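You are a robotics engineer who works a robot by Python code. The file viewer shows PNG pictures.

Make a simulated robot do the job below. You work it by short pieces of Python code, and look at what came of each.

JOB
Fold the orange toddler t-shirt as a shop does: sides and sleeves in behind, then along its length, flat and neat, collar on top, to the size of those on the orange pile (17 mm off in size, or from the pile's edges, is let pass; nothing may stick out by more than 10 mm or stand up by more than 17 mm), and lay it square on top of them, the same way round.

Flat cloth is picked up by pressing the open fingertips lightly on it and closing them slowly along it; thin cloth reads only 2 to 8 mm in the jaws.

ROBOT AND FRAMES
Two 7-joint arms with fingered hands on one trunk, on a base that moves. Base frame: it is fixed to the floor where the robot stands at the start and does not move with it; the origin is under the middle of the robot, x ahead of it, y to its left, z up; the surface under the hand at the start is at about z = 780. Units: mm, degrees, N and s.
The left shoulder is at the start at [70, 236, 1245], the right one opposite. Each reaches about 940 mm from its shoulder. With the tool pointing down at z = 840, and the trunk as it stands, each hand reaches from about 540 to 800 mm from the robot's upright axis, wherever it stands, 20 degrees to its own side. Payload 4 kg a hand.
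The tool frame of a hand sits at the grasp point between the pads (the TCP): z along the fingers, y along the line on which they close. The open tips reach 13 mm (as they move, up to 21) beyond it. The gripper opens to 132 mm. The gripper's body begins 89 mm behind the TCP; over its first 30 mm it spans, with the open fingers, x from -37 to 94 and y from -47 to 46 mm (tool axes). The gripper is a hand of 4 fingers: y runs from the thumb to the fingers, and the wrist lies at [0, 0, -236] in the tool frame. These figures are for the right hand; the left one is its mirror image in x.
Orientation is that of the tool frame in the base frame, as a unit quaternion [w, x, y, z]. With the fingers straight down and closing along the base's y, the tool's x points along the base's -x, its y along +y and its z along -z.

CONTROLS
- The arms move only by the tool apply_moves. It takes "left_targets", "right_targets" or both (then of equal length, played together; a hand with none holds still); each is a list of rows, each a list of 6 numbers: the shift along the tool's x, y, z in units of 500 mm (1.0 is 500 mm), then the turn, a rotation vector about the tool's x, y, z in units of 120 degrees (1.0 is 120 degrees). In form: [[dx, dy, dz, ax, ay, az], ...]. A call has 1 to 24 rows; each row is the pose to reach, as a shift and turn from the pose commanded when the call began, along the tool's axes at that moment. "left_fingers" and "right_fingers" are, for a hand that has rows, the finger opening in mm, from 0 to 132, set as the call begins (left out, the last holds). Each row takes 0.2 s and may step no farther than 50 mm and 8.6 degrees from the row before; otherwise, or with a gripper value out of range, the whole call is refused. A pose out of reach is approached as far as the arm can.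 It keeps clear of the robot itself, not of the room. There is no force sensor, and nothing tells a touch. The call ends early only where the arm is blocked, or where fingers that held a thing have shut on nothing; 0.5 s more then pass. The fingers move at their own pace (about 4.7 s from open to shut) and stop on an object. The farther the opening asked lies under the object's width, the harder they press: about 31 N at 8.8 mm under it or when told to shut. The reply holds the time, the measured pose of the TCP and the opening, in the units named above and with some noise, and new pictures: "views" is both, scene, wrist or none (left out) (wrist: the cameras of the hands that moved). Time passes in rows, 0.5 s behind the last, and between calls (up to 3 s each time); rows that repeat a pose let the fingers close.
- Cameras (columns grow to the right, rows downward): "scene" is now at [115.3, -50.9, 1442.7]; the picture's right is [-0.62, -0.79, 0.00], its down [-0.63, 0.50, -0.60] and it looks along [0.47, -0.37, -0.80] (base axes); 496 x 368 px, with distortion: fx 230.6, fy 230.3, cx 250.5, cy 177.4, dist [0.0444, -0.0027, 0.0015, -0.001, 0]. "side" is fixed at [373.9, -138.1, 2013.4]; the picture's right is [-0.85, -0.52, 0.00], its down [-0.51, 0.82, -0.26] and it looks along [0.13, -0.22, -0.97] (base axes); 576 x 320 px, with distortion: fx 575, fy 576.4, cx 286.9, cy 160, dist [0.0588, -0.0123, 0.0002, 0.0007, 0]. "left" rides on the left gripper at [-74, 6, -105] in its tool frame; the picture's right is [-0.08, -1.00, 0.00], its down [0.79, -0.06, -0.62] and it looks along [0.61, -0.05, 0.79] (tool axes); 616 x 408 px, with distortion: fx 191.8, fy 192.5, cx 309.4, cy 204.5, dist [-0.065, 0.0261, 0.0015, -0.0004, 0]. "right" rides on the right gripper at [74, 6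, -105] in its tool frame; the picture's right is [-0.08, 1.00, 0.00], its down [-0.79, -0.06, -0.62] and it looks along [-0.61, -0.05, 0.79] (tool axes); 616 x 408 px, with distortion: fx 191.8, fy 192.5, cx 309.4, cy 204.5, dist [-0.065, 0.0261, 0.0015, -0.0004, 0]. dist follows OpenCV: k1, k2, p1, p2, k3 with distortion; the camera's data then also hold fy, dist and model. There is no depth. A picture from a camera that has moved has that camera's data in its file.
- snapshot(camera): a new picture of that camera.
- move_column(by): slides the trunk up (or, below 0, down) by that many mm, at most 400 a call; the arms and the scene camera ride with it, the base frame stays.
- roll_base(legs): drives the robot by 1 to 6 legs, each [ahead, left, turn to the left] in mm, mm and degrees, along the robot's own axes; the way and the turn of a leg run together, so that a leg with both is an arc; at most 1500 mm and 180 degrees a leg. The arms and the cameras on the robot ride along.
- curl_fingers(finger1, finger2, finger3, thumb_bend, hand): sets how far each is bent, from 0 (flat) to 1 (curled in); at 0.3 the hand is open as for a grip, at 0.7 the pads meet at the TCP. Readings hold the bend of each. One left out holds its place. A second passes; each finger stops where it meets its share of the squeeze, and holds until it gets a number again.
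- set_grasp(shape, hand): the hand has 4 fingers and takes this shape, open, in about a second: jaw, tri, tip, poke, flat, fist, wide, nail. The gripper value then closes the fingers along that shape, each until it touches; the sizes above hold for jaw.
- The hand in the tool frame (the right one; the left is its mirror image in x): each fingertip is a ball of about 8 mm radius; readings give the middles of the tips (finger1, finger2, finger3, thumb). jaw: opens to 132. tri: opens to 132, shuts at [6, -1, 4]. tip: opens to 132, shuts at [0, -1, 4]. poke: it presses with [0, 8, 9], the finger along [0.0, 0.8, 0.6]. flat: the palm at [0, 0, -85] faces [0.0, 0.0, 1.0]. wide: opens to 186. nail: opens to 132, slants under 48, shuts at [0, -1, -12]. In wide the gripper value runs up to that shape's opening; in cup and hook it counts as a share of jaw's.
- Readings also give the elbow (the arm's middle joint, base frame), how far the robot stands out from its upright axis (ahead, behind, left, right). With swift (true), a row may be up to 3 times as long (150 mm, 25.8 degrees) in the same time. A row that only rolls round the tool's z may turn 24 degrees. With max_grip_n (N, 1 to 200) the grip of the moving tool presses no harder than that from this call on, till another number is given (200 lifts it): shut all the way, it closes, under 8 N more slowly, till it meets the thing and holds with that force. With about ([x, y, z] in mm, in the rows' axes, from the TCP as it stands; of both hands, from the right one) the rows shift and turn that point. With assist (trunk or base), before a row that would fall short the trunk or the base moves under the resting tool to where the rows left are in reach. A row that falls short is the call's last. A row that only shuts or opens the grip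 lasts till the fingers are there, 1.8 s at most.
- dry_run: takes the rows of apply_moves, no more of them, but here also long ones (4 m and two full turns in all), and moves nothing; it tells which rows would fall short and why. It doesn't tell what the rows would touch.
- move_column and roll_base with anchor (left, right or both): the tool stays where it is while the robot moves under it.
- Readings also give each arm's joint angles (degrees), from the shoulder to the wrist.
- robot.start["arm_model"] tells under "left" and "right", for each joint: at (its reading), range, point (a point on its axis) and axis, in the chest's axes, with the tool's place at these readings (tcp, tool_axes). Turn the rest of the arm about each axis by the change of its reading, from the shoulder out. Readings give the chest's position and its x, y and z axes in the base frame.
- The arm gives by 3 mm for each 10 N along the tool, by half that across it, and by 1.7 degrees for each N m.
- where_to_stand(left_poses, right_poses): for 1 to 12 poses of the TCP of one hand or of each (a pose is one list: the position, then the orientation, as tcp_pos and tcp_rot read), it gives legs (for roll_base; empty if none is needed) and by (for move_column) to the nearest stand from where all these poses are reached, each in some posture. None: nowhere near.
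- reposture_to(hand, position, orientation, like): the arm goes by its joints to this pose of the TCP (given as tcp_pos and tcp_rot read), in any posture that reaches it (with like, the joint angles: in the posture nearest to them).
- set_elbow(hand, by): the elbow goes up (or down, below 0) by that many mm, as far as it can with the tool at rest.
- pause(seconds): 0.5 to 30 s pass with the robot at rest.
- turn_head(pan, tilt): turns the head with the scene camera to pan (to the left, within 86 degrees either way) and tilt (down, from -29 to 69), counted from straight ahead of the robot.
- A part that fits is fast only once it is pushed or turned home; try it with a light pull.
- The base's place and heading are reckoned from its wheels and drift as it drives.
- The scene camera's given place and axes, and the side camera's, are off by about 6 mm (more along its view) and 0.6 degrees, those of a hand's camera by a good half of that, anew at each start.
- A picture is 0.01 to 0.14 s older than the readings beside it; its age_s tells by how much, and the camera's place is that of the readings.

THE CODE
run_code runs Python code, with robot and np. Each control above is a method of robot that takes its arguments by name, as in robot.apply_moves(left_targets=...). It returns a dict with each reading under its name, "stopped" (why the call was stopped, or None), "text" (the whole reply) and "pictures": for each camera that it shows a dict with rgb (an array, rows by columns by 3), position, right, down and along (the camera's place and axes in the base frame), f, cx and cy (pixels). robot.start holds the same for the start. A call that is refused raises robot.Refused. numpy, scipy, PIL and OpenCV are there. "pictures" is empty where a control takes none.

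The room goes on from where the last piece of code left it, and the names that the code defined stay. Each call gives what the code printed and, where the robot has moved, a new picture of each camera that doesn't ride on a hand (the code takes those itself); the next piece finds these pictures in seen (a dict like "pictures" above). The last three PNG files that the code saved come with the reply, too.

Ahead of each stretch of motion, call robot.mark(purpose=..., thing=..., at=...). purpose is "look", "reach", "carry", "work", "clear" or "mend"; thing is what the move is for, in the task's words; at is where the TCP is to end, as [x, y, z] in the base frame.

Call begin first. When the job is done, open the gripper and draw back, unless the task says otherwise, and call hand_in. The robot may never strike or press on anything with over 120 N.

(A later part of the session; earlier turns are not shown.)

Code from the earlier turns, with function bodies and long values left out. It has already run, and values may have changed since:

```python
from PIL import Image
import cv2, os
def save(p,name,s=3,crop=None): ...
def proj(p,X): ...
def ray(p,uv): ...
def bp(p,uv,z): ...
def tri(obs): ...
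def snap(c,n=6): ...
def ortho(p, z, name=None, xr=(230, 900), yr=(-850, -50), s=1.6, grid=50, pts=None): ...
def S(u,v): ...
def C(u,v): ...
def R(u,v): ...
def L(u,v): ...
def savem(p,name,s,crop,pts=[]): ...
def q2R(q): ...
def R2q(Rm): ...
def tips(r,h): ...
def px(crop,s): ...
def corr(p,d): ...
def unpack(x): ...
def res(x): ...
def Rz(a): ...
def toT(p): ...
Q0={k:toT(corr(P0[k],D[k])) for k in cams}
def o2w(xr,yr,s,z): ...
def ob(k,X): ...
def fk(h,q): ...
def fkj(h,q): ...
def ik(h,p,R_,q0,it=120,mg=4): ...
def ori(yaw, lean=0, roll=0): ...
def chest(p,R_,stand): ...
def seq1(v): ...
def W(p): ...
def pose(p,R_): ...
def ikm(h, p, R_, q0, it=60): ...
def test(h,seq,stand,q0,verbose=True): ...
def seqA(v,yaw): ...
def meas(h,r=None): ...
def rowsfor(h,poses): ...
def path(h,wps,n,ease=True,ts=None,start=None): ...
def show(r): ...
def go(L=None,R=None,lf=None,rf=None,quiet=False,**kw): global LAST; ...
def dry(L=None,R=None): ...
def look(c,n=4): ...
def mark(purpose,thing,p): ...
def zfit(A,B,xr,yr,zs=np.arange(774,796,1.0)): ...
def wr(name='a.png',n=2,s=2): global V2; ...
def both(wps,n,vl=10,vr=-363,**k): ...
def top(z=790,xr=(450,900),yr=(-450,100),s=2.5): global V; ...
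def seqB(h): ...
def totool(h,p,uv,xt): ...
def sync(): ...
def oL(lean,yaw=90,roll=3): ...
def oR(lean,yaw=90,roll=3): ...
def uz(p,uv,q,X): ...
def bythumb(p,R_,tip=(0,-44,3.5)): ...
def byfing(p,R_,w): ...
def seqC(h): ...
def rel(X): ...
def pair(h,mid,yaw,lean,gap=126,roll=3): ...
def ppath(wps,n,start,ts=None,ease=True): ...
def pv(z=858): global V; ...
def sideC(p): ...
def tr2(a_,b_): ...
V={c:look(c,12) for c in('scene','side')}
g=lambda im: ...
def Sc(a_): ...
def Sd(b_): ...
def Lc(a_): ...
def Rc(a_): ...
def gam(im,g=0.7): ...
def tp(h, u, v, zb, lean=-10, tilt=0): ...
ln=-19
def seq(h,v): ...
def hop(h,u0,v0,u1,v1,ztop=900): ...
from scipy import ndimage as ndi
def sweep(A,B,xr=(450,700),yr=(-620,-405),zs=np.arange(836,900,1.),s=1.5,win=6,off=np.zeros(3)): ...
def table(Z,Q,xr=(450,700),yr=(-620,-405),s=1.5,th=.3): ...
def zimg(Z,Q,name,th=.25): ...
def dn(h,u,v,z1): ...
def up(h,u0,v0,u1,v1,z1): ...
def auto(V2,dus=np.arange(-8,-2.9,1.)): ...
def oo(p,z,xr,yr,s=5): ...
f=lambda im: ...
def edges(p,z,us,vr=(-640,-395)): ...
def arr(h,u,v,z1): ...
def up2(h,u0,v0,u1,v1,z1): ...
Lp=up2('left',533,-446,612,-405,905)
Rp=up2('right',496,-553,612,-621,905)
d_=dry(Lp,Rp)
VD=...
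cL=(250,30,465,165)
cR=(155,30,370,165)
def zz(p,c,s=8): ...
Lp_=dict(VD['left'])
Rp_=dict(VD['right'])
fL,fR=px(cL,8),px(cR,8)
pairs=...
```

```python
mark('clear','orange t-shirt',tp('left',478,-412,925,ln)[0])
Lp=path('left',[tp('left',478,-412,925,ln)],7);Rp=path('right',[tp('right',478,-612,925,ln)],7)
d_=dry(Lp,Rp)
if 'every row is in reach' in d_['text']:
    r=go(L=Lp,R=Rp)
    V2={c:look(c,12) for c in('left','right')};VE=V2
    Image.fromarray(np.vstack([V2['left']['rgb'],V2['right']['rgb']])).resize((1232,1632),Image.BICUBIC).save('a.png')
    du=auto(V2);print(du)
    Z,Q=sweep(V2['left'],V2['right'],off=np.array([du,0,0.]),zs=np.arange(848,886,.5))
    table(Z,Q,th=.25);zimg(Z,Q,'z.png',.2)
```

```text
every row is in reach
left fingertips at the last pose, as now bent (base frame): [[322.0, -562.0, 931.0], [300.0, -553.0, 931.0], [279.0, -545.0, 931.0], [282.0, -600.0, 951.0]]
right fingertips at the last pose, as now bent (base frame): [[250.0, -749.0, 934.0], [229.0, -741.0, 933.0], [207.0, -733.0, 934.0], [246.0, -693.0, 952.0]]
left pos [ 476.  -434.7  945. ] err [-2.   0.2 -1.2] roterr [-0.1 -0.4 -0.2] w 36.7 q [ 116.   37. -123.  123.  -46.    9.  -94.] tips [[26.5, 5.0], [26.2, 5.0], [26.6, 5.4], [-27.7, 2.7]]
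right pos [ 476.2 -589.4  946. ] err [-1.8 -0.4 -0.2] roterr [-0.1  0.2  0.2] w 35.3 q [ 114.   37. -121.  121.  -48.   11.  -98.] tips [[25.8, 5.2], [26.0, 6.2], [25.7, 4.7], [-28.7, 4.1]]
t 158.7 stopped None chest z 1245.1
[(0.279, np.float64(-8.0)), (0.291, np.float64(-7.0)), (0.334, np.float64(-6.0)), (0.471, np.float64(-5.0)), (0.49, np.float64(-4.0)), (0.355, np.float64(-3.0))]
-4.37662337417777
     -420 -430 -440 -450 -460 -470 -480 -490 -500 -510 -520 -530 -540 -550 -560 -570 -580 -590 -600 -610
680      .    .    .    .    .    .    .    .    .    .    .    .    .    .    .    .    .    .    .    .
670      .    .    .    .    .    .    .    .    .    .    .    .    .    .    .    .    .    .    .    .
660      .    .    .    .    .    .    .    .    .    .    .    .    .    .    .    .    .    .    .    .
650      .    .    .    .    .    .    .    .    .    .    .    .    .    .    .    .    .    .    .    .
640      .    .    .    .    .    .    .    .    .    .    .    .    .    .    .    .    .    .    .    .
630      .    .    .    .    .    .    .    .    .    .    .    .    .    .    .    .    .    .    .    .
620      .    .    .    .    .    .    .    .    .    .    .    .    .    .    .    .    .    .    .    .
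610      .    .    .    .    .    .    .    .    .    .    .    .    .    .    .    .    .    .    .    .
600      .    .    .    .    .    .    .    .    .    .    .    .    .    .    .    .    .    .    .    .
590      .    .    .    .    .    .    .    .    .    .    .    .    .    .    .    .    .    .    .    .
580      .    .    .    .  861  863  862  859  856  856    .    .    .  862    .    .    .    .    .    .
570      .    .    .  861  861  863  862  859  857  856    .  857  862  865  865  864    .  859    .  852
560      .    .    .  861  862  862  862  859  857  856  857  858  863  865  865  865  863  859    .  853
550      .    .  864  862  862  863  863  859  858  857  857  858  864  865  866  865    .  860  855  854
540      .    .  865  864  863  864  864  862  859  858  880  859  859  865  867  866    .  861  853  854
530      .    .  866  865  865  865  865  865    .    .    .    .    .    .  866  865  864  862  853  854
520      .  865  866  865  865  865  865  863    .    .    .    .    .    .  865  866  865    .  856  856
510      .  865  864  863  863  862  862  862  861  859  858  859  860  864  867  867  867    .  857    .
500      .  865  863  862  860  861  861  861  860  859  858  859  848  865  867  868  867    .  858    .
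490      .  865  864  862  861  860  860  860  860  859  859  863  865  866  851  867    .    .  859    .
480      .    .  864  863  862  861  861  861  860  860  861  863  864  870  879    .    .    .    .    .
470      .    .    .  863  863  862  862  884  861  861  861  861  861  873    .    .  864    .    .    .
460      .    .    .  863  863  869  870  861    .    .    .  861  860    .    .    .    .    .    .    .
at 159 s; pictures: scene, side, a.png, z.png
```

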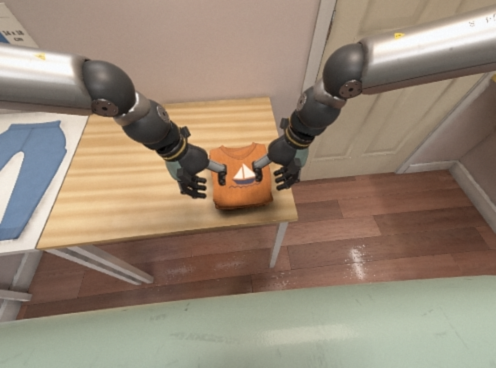

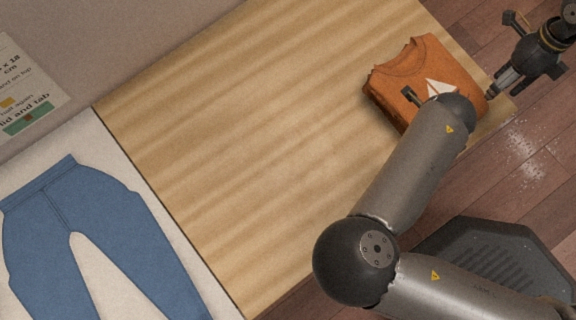

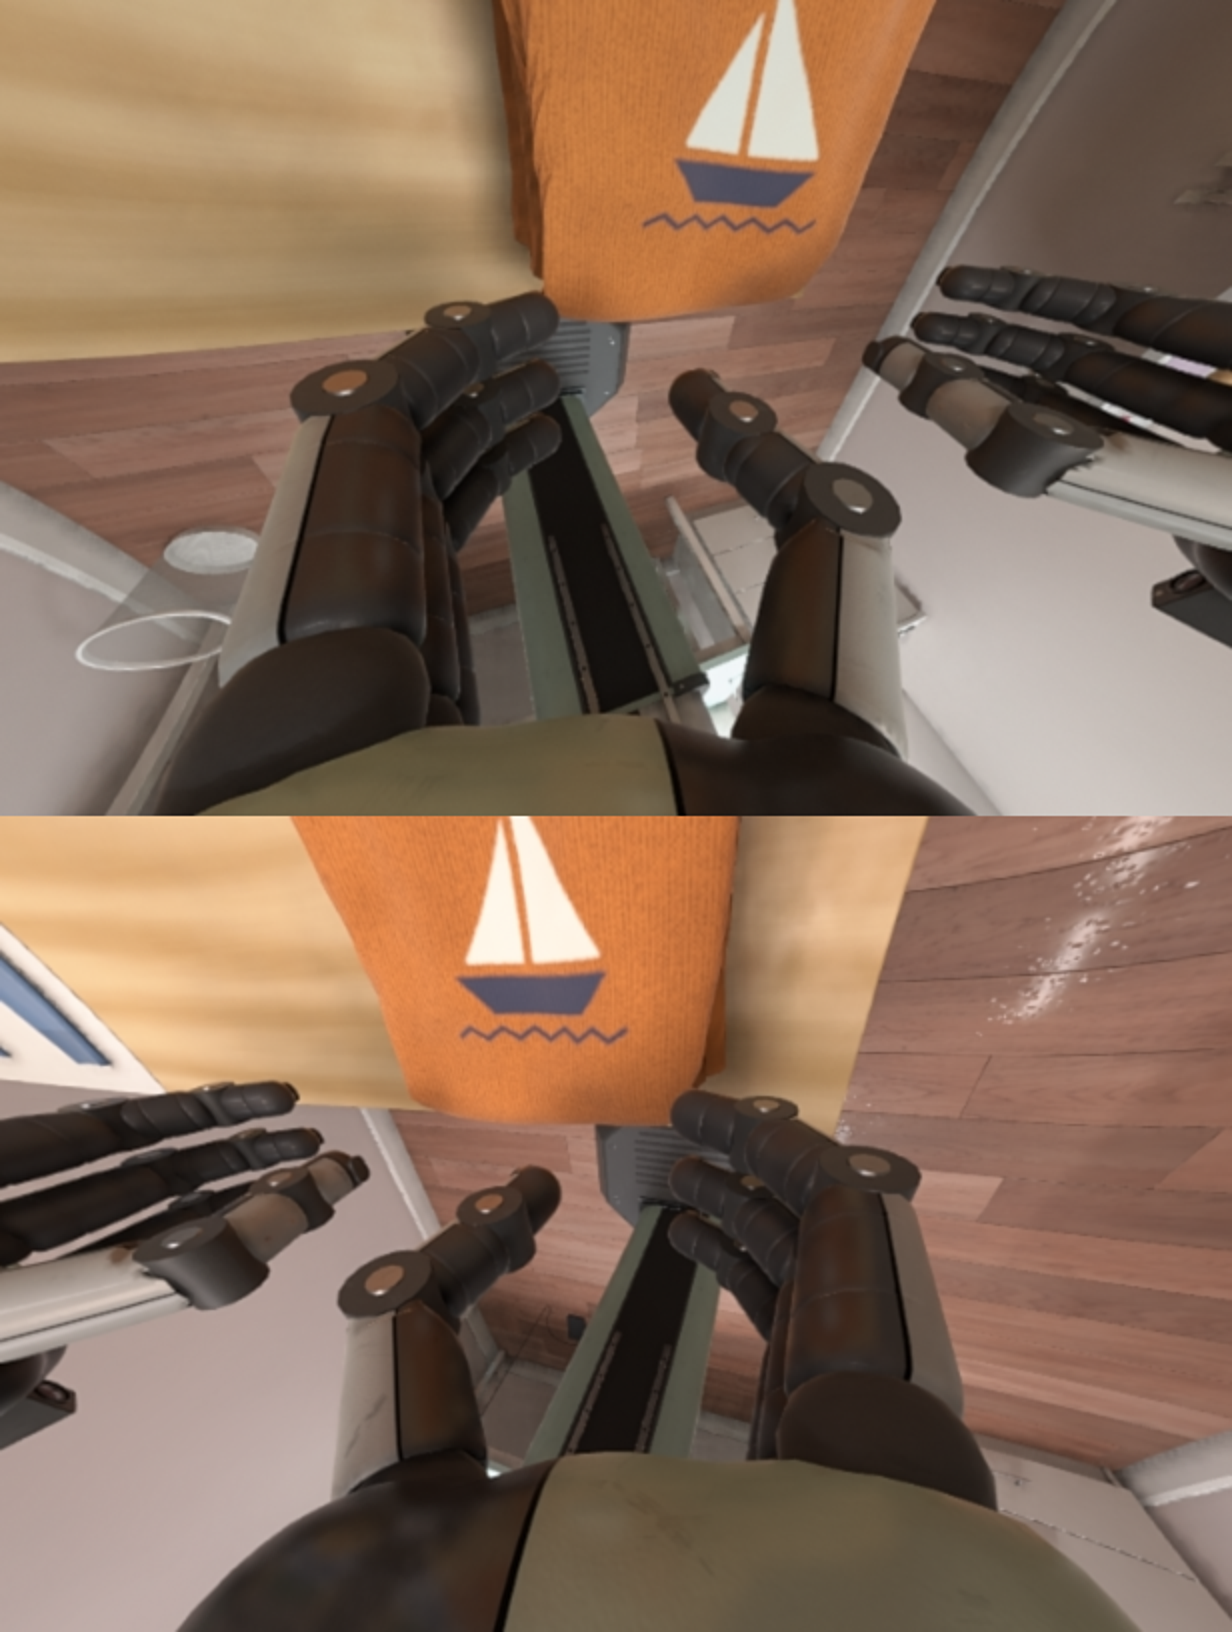

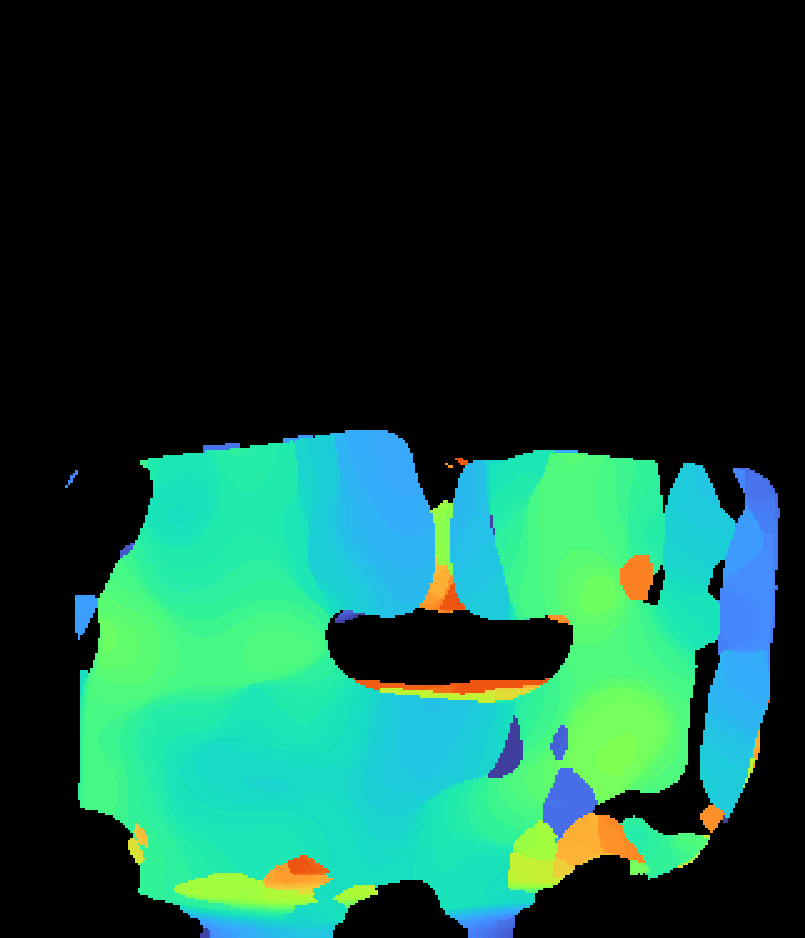

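```python
tL=tp('left',440,-250,1010,ln);tR=tp('right',440,-715,1010,ln)
mark('clear','orange t-shirt on the pile',tL[0])
Lp=path('left',[tL],10);Rp=path('right',[tR],10)
d_=dry(Lp,Rp)
if 'every row is in reach' in d_['text']:
    r=go(L=Lp,R=Rp,lf=90,rf=90)
    wr('a.png',6,2);pv(860)
    c_=proj(V['scene'],[[575,-515,865]])[0]
    savem(V['scene'],'b.png',6,(int(c_[0])-90,int(c_[1])-80,int(c_[0])+90,int(c_[1])+80))
```

```text
every row is in reach
left fingertips at the last pose, as now bent (base frame): [[343.0, -396.0, 1016.0], [322.0, -388.0, 1016.0], [300.0, -380.0, 1016.0], [304.0, -434.0, 1035.0]]
right fingertips at the last pose, as now bent (base frame): [[179.0, -832.0, 1019.0], [157.0, -824.0, 1018.0], [135.0, -816.0, 1019.0], [175.0, -776.0, 1037.0]]
left pos [ 437.6 -272.  1029.2] err [-2.4  1.  -2. ] roterr [-0.2  0.   0.1] w 86.9 q [ 133.   68. -123.  132.  -68.   24. -113.] tips [[52.8, 5.7], [52.8, 4.8], [52.0, 5.3], [-54.7, 2.8]]
right pos [ 438.6 -692.4 1031.7] err [-1.4 -0.3  0.5] roterr [0.2 0.2 0.1] w 88.4 q [ 131.   58. -122.  130.  -60.   24. -106.] tips [[52.3, 6.3], [53.0, 4.6], [51.9, 5.4], [-53.9, 4.3]]
t 161.1 stopped None chest z 1245.8
at 161 s; pictures: scene, side, a.png, o2.png, b.png
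```

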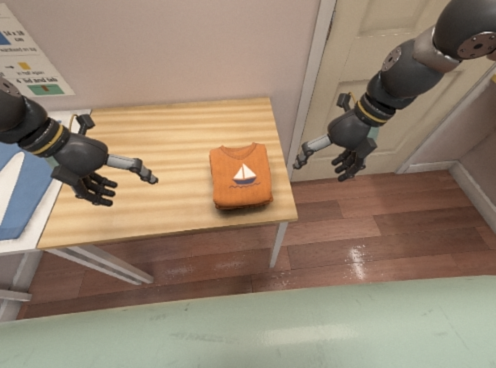

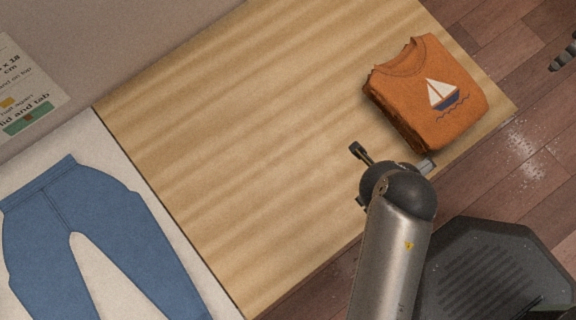

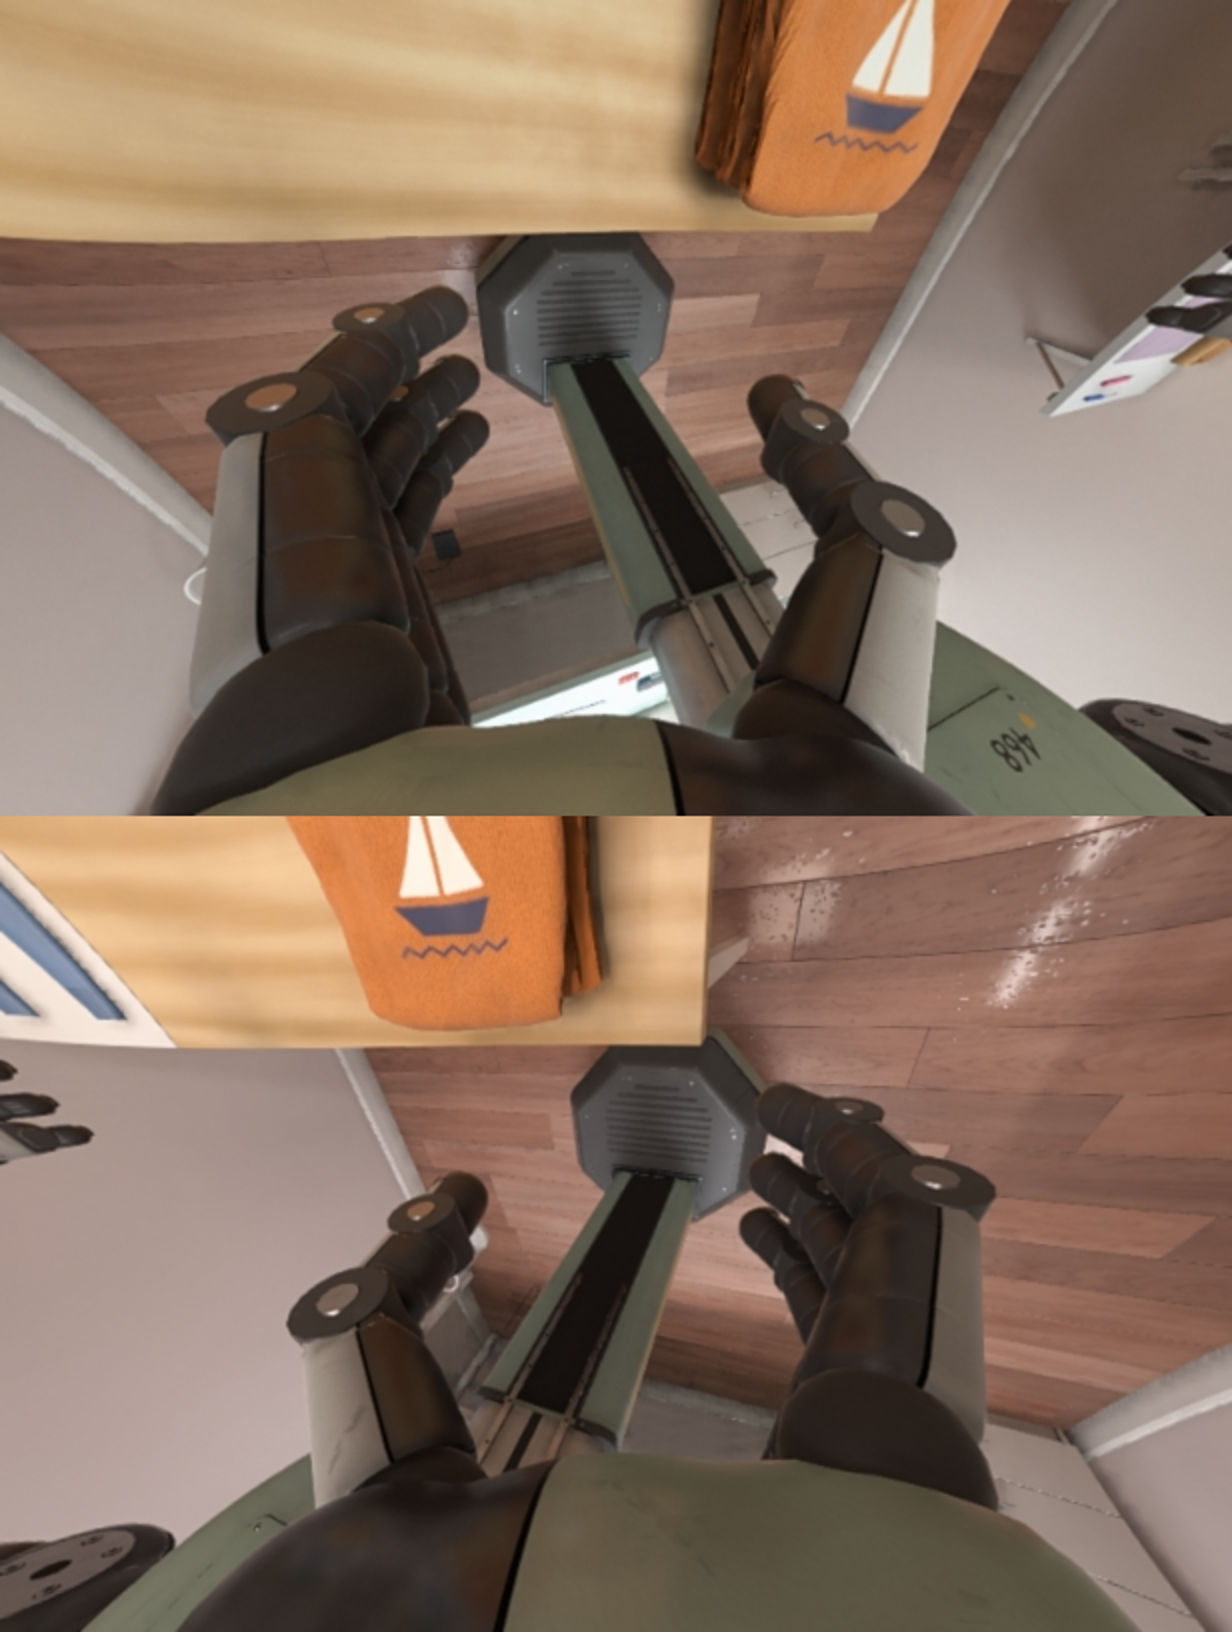

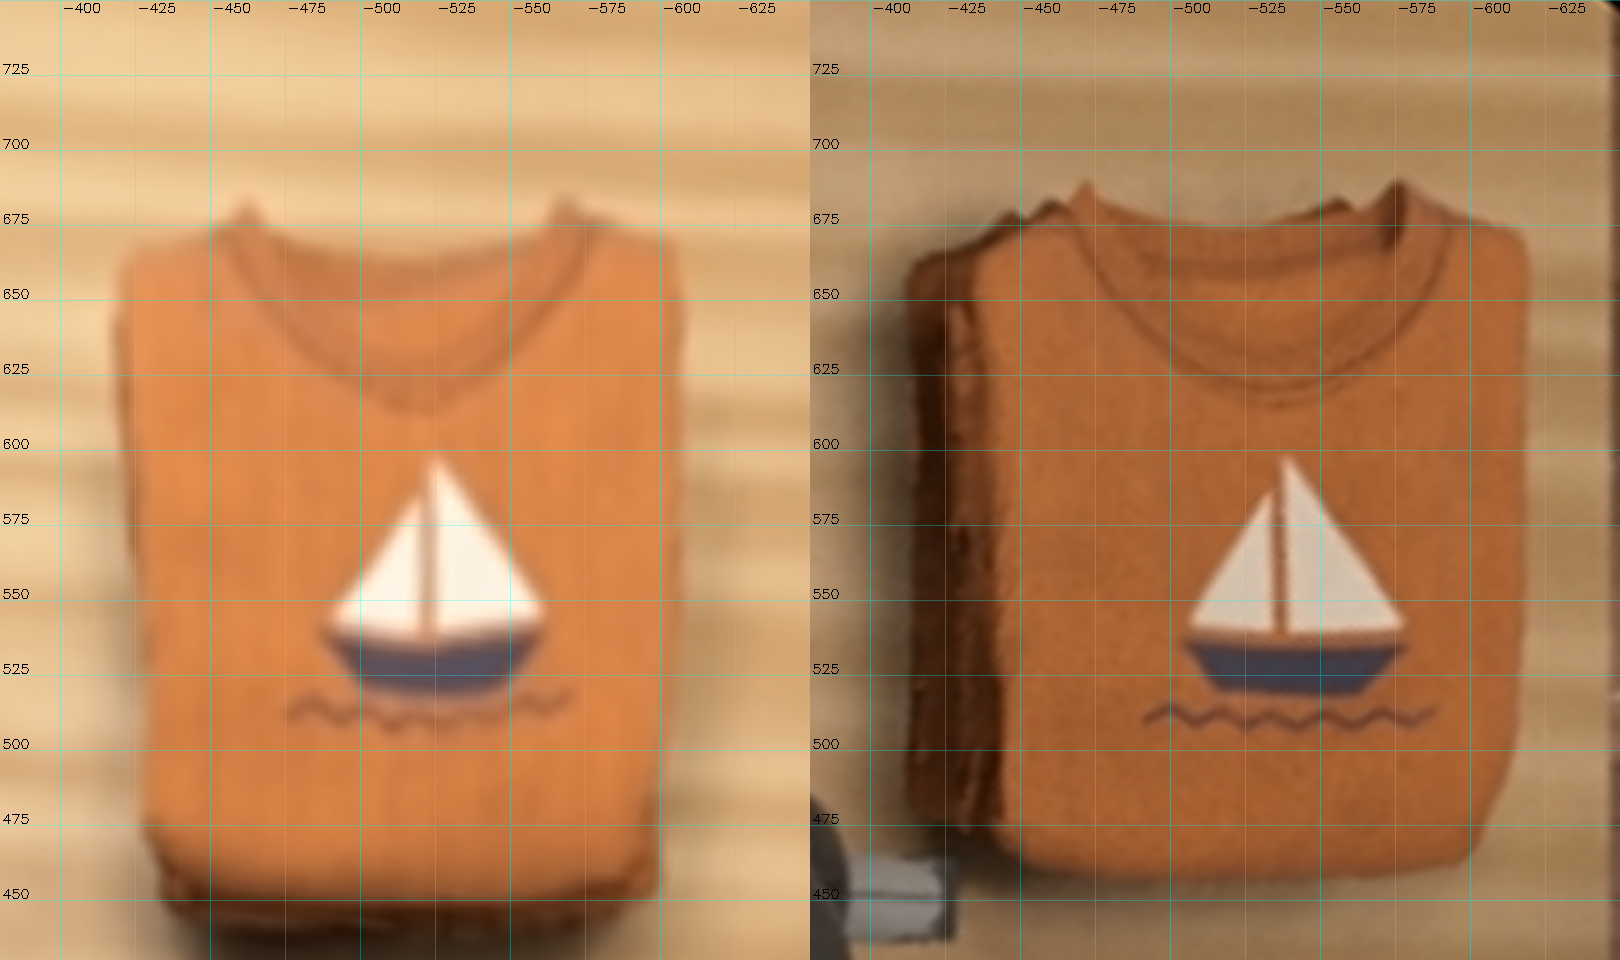

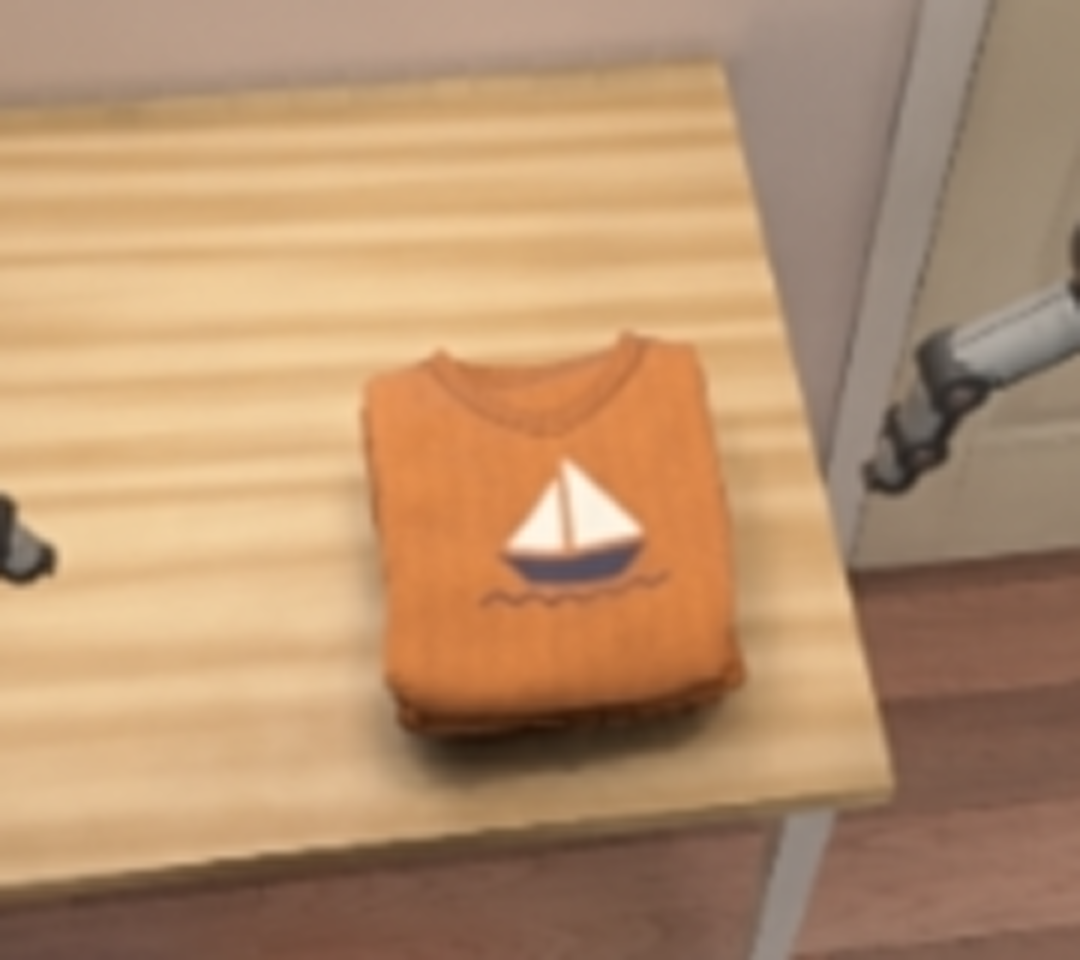

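```python
V['side']=look('side',20)
def nearedge(p,z,vs):
    s=4;im=ortho(p,z,None,xr=(435,495),yr=(-640,-400),s=s,grid=0).astype(float);o=[]
    for v in vs:
        col=im[:,int((-400-v-6)*s):int((-400-v+6)*s)].mean(1);g=col[:,2]/col[:,0]
        d=np.gradient(ndi.gaussian_filter1d(g,3));o.append(495-d.argmax()/s)
    return o
vs=list(range(-460,-600,-20))
print(vs);print('pile',nearedge(Q0['side'],834,vs));print('mine',nearedge(V['side'],858,vs))
a=np.vstack([ortho(dict(Q0['side'],rgb=gam(Q0['side']['rgb'])),834,None,xr=(435,530),yr=(-640,-400),s=5,grid=10),ortho(dict(V['side'],rgb=gam(V['side']['rgb'])),858,None,xr=(435,530),yr=(-640,-400),s=5,grid=10)])
Image.fromarray(a).save('a.png')
```

```text
[-460, -480, -500, -520, -540, -560, -580]
pile [np.float64(468.25), np.float64(467.5), np.float64(466.5), np.float64(466.5), np.float64(466.75), np.float64(468.5), np.float64(470.75)]
mine [np.float64(457.5), np.float64(456.25), np.float64(456.5), np.float64(456.25), np.float64(456.5), np.float64(457.75), np.float64(459.5)]
at 161 s; pictures: a.png
```

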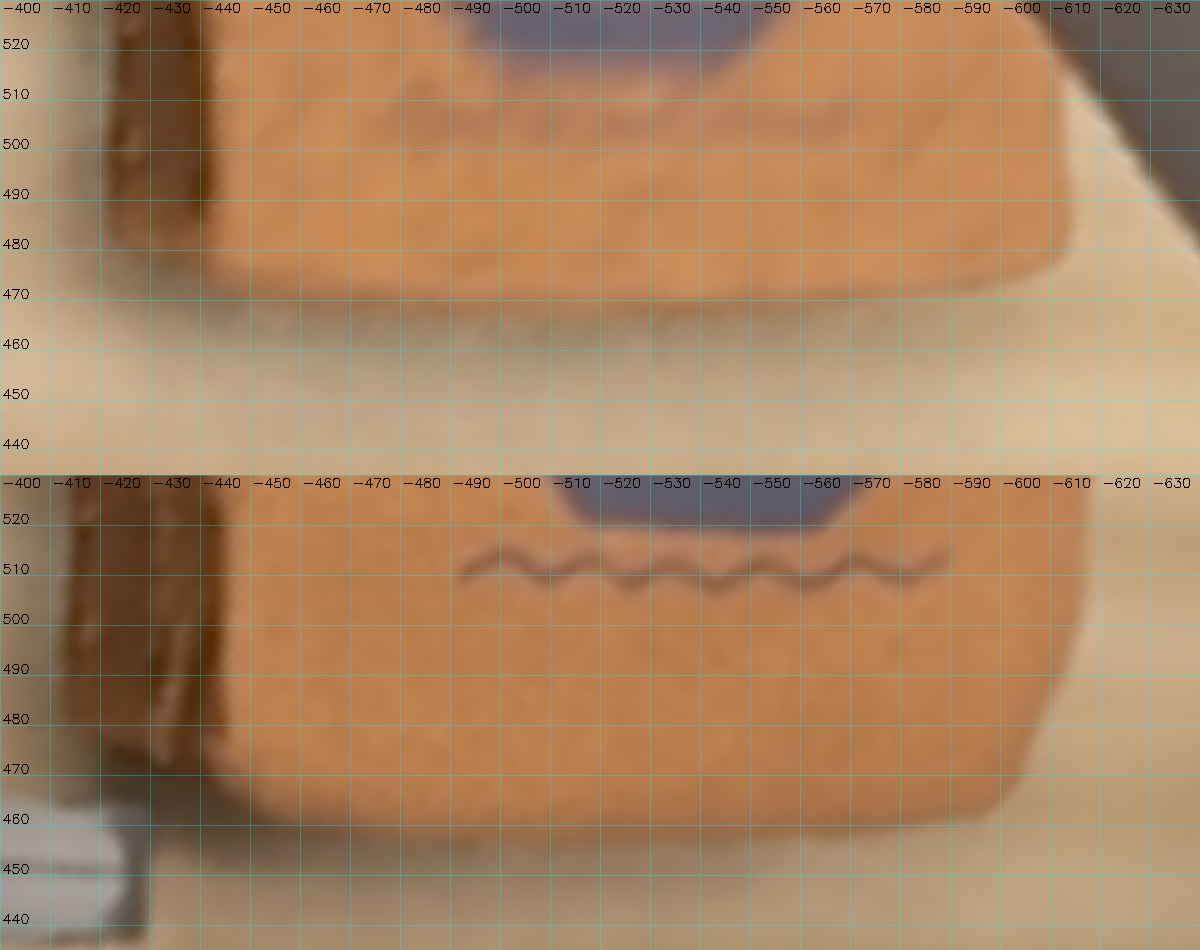

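```python
def fp(h,u,v,zc,lean=-19):
    R_=(oL if h=='left' else oR)(lean,180,4)
    return (np.array([u,v,zc])-R_@np.array([0,53,5.5]),R_)
for h,v in(('left',-455),('right',-577)):
    p,R_=fp(h,440,v,858);print(h,p.round(0),'thumb',(p+R_@[0,-54,4]).round(0),'tips',[(p+R_@[x,53,5.5]).round(0) for x in(-23,23)],'wrist',(p+R_@[0,0,-236]).round(0))
mark('reach','fold end of the orange t-shirt',fp('left',440,-455,858)[0])
Lp=path('left',[fp('left',422,-450,905),fp('left',440,-455,858)],19,ts=[0,.8,1]);Rp=path('right',[fp('right',425,-582,905),fp('right',443,-577,859)],19,ts=[0,.8,1])
for P_ in(Lp,Rp):
    print([tuple((p+R_@[0,-54,4]).round(0)) for p,R_ in P_[8::2]])
d_=dry(Lp+[fp('left',455,-455,858)],Rp+[fp('right',458,-577,859)])
```

```text
left [ 488. -455.  880.] thumb [ 541. -455.  894.] tips [array([ 441., -432.,  856.]), array([ 439., -478.,  860.])] wrist [ 412. -438. 1103.]
right [ 488. -577.  880.] thumb [ 541. -577.  894.] tips [array([ 439., -554.,  860.]), array([ 441., -600.,  856.])] wrist [ 412. -594. 1103.]
[(np.float64(494.0), np.float64(-441.0), np.float64(997.0)), (np.float64(507.0), np.float64(-452.0), np.float64(976.0)), (np.float64(519.0), np.float64(-453.0), np.float64(953.0)), (np.float64(528.0), np.float64(-452.0), np.float64(927.0)), (np.float64(537.0), np.float64(-455.0), np.float64(903.0)), (np.float64(541.0), np.float64(-455.0), np.float64(894.0))]
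[(np.float64(495.0), np.float64(-578.0), np.float64(997.0)), (np.float64(510.0), np.float64(-575.0), np.float64(976.0)), (np.float64(521.0), np.float64(-579.0), np.float64(953.0)), (np.float64(531.0), np.float64(-580.0), np.float64(927.0)), (np.float64(540.0), np.float64(-577.0), np.float64(903.0)), (np.float64(544.0), np.float64(-577.0), np.float64(895.0))]
every row is in reach
left fingertips at the last pose, as now bent (base frame): [[272.0, -565.0, 854.0], [264.0, -586.0, 857.0], [256.0, -607.0, 859.0], [358.0, -621.0, 894.0]]
right fingertips at the last pose, as now bent (base frame): [[215.0, -723.0, 858.0], [222.0, -701.0, 860.0], [231.0, -680.0, 861.0], [316.0, -737.0, 896.0]]
at 161 s; pictures: scene, side
```

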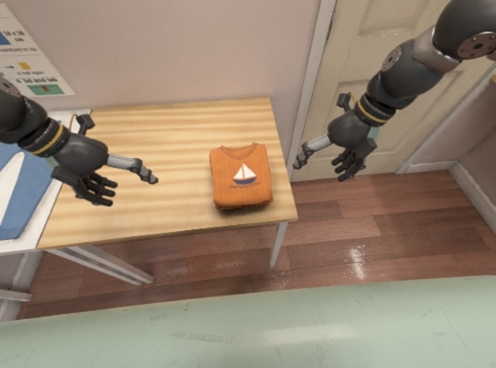

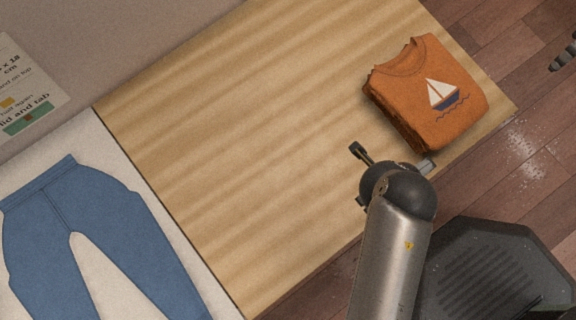

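```python
r=go(L=Lp,R=Rp)
wr('a.png',6,2);pv(858)
```

```text
left pos [ 486.9 -454.5  878.8] err [-1.4  0.1 -1.6] roterr [-0.1 -0.6 -0.1] w 86.9 q [ 107.   16. -122.  125.  -59.  -21.   14.] tips [[52.8, 5.7], [52.8, 4.8], [52.0, 5.3], [-54.7, 2.8]]
right pos [ 488.5 -577.7  882.5] err [-2.8 -0.3  1.1] roterr [-0.1  0.2  0.3] w 88.4 q [ 108.   20. -123.  125.  -58.  -20.    8.] tips [[52.3, 6.3], [53.0, 4.6], [51.9, 5.4], [-53.9, 4.3]]
t 166.0 stopped None chest z 1244.6
at 166 s; pictures: scene, side, a.png, o2.png
```

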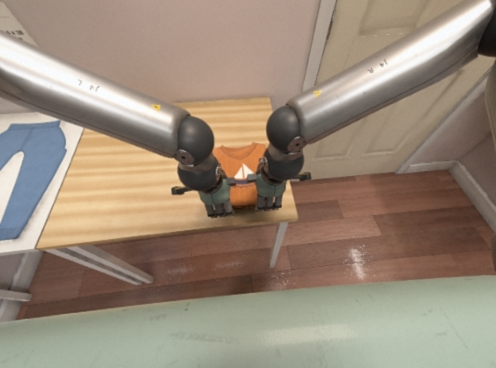

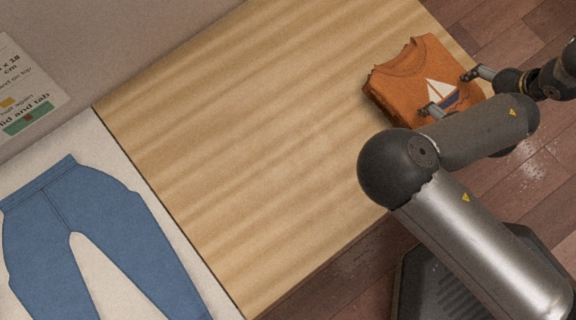

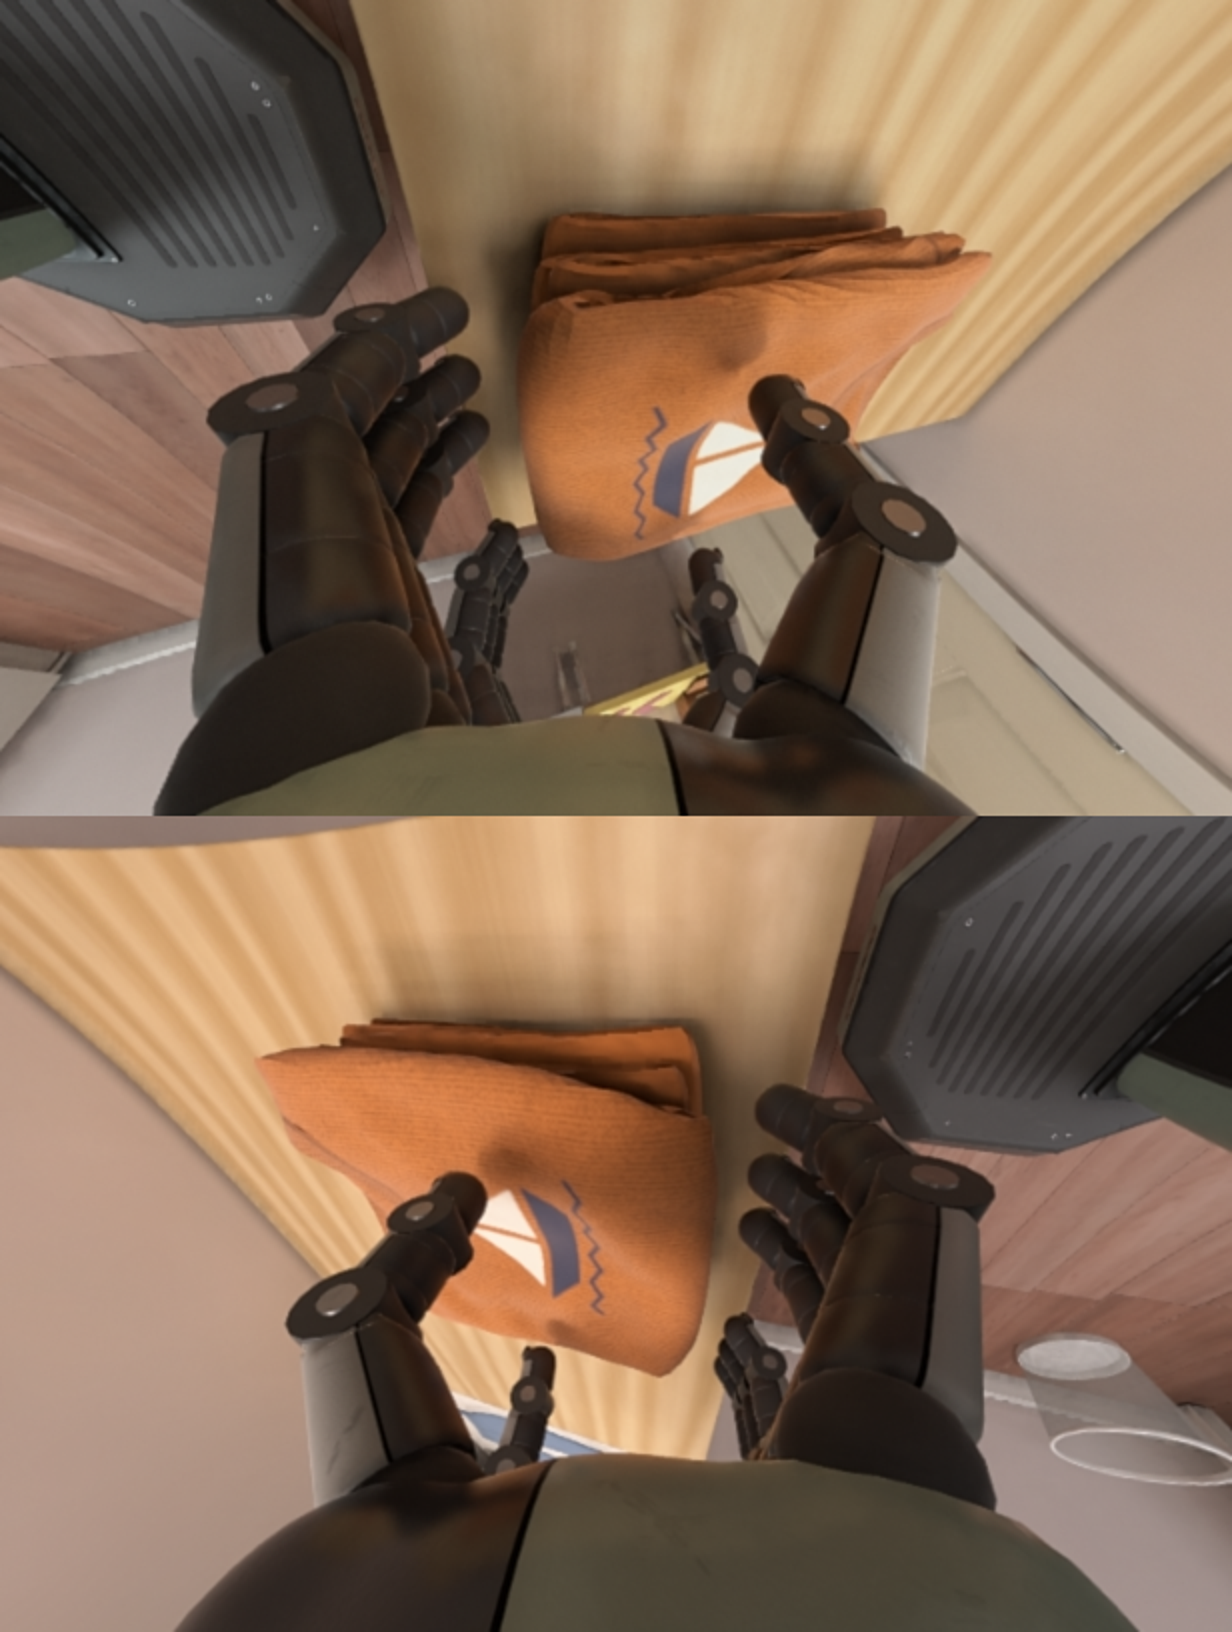

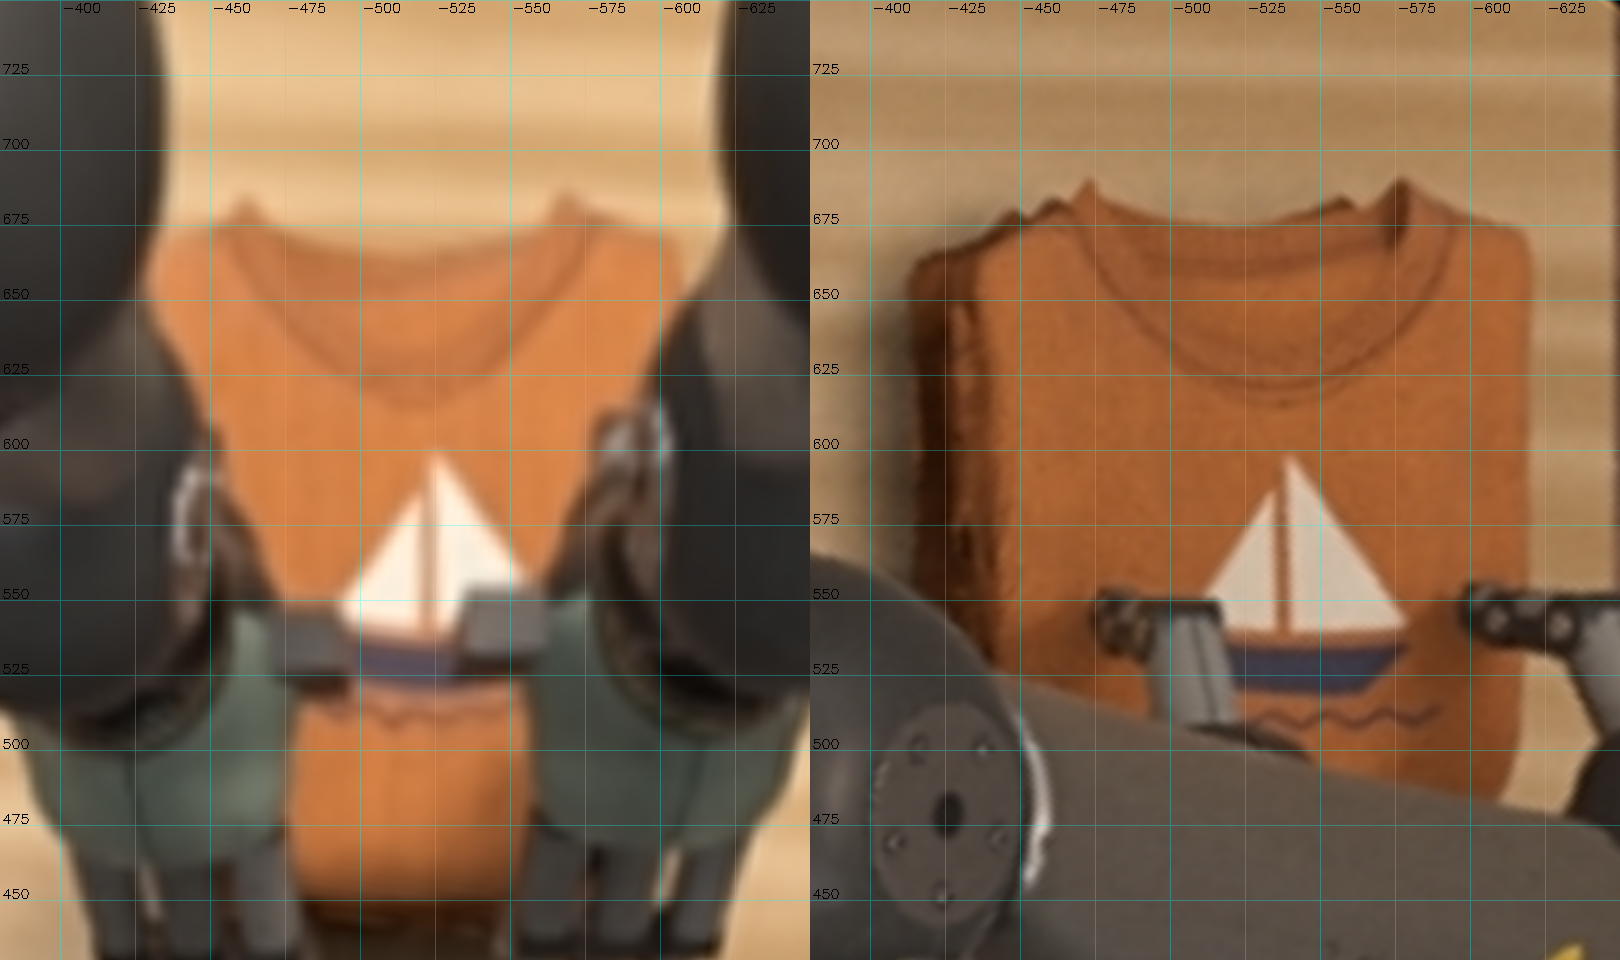

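```python
VF=V2
for k,yr in(('left',(-540,-410)),('right',(-622,-492))):
    print(k,VF[k]['position'].round(0))
a=np.hstack([oo(VF['left'],858,(425,505),(-520,-410),8),oo(VF['right'],858,(425,505),(-622,-512),8)])
Image.fromarray(a).save('a.png')
```

```text
left [ 451. -377.  969.]
right [ 452. -657.  976.]
at 166 s; pictures: a.png
```

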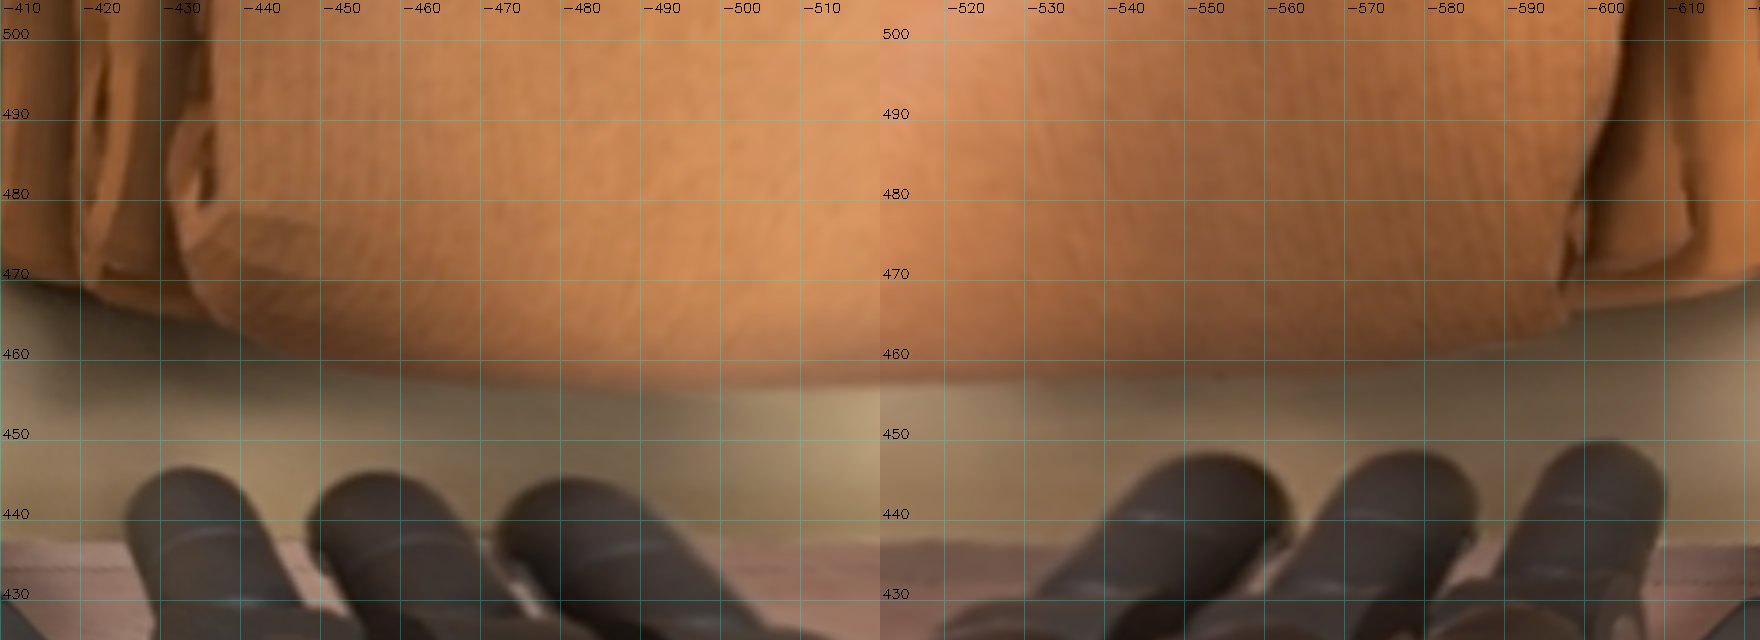

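```python
mark('work','fold end of the orange t-shirt, squared to the pile',fp('left',457.5,-455,857.5)[0])
r=go(L=[fp('left',u,-455,857.5) for u in(446,451,454.5,456.5,457.5)],R=[fp('right',u,-577,857) for u in(448,452.5,456,458,459.3)])
V2={c:look(c,6) for c in('left','right')}
a=np.hstack([oo(V2['left'],858,(425,505),(-520,-410),8),oo(V2['right'],858,(425,505),(-622,-512),8)])
Image.fromarray(a).save('a.png');pv(858)
```

```text
left pos [ 504.7 -454.9  878.3] err [-1.2 -0.3 -1.6] roterr [-0.1 -0.5 -0.2] w 86.9 q [ 107.   17. -123.  122.  -58.  -20.   10.] tips [[52.8, 5.7], [52.8, 4.8], [52.0, 5.3], [-54.7, 2.8]]
right pos [ 505.5 -578.1  880.4] err [-2.2 -0.7  1. ] roterr [0.  0.1 0.3] w 88.4 q [ 107.   20. -123.  122.  -57.  -19.    4.] tips [[52.3, 6.3], [53.0, 4.6], [51.9, 5.4], [-53.9, 4.3]]
t 167.3 stopped None chest z 1244.6
at 167 s; pictures: scene, side, a.png, o2.png
```

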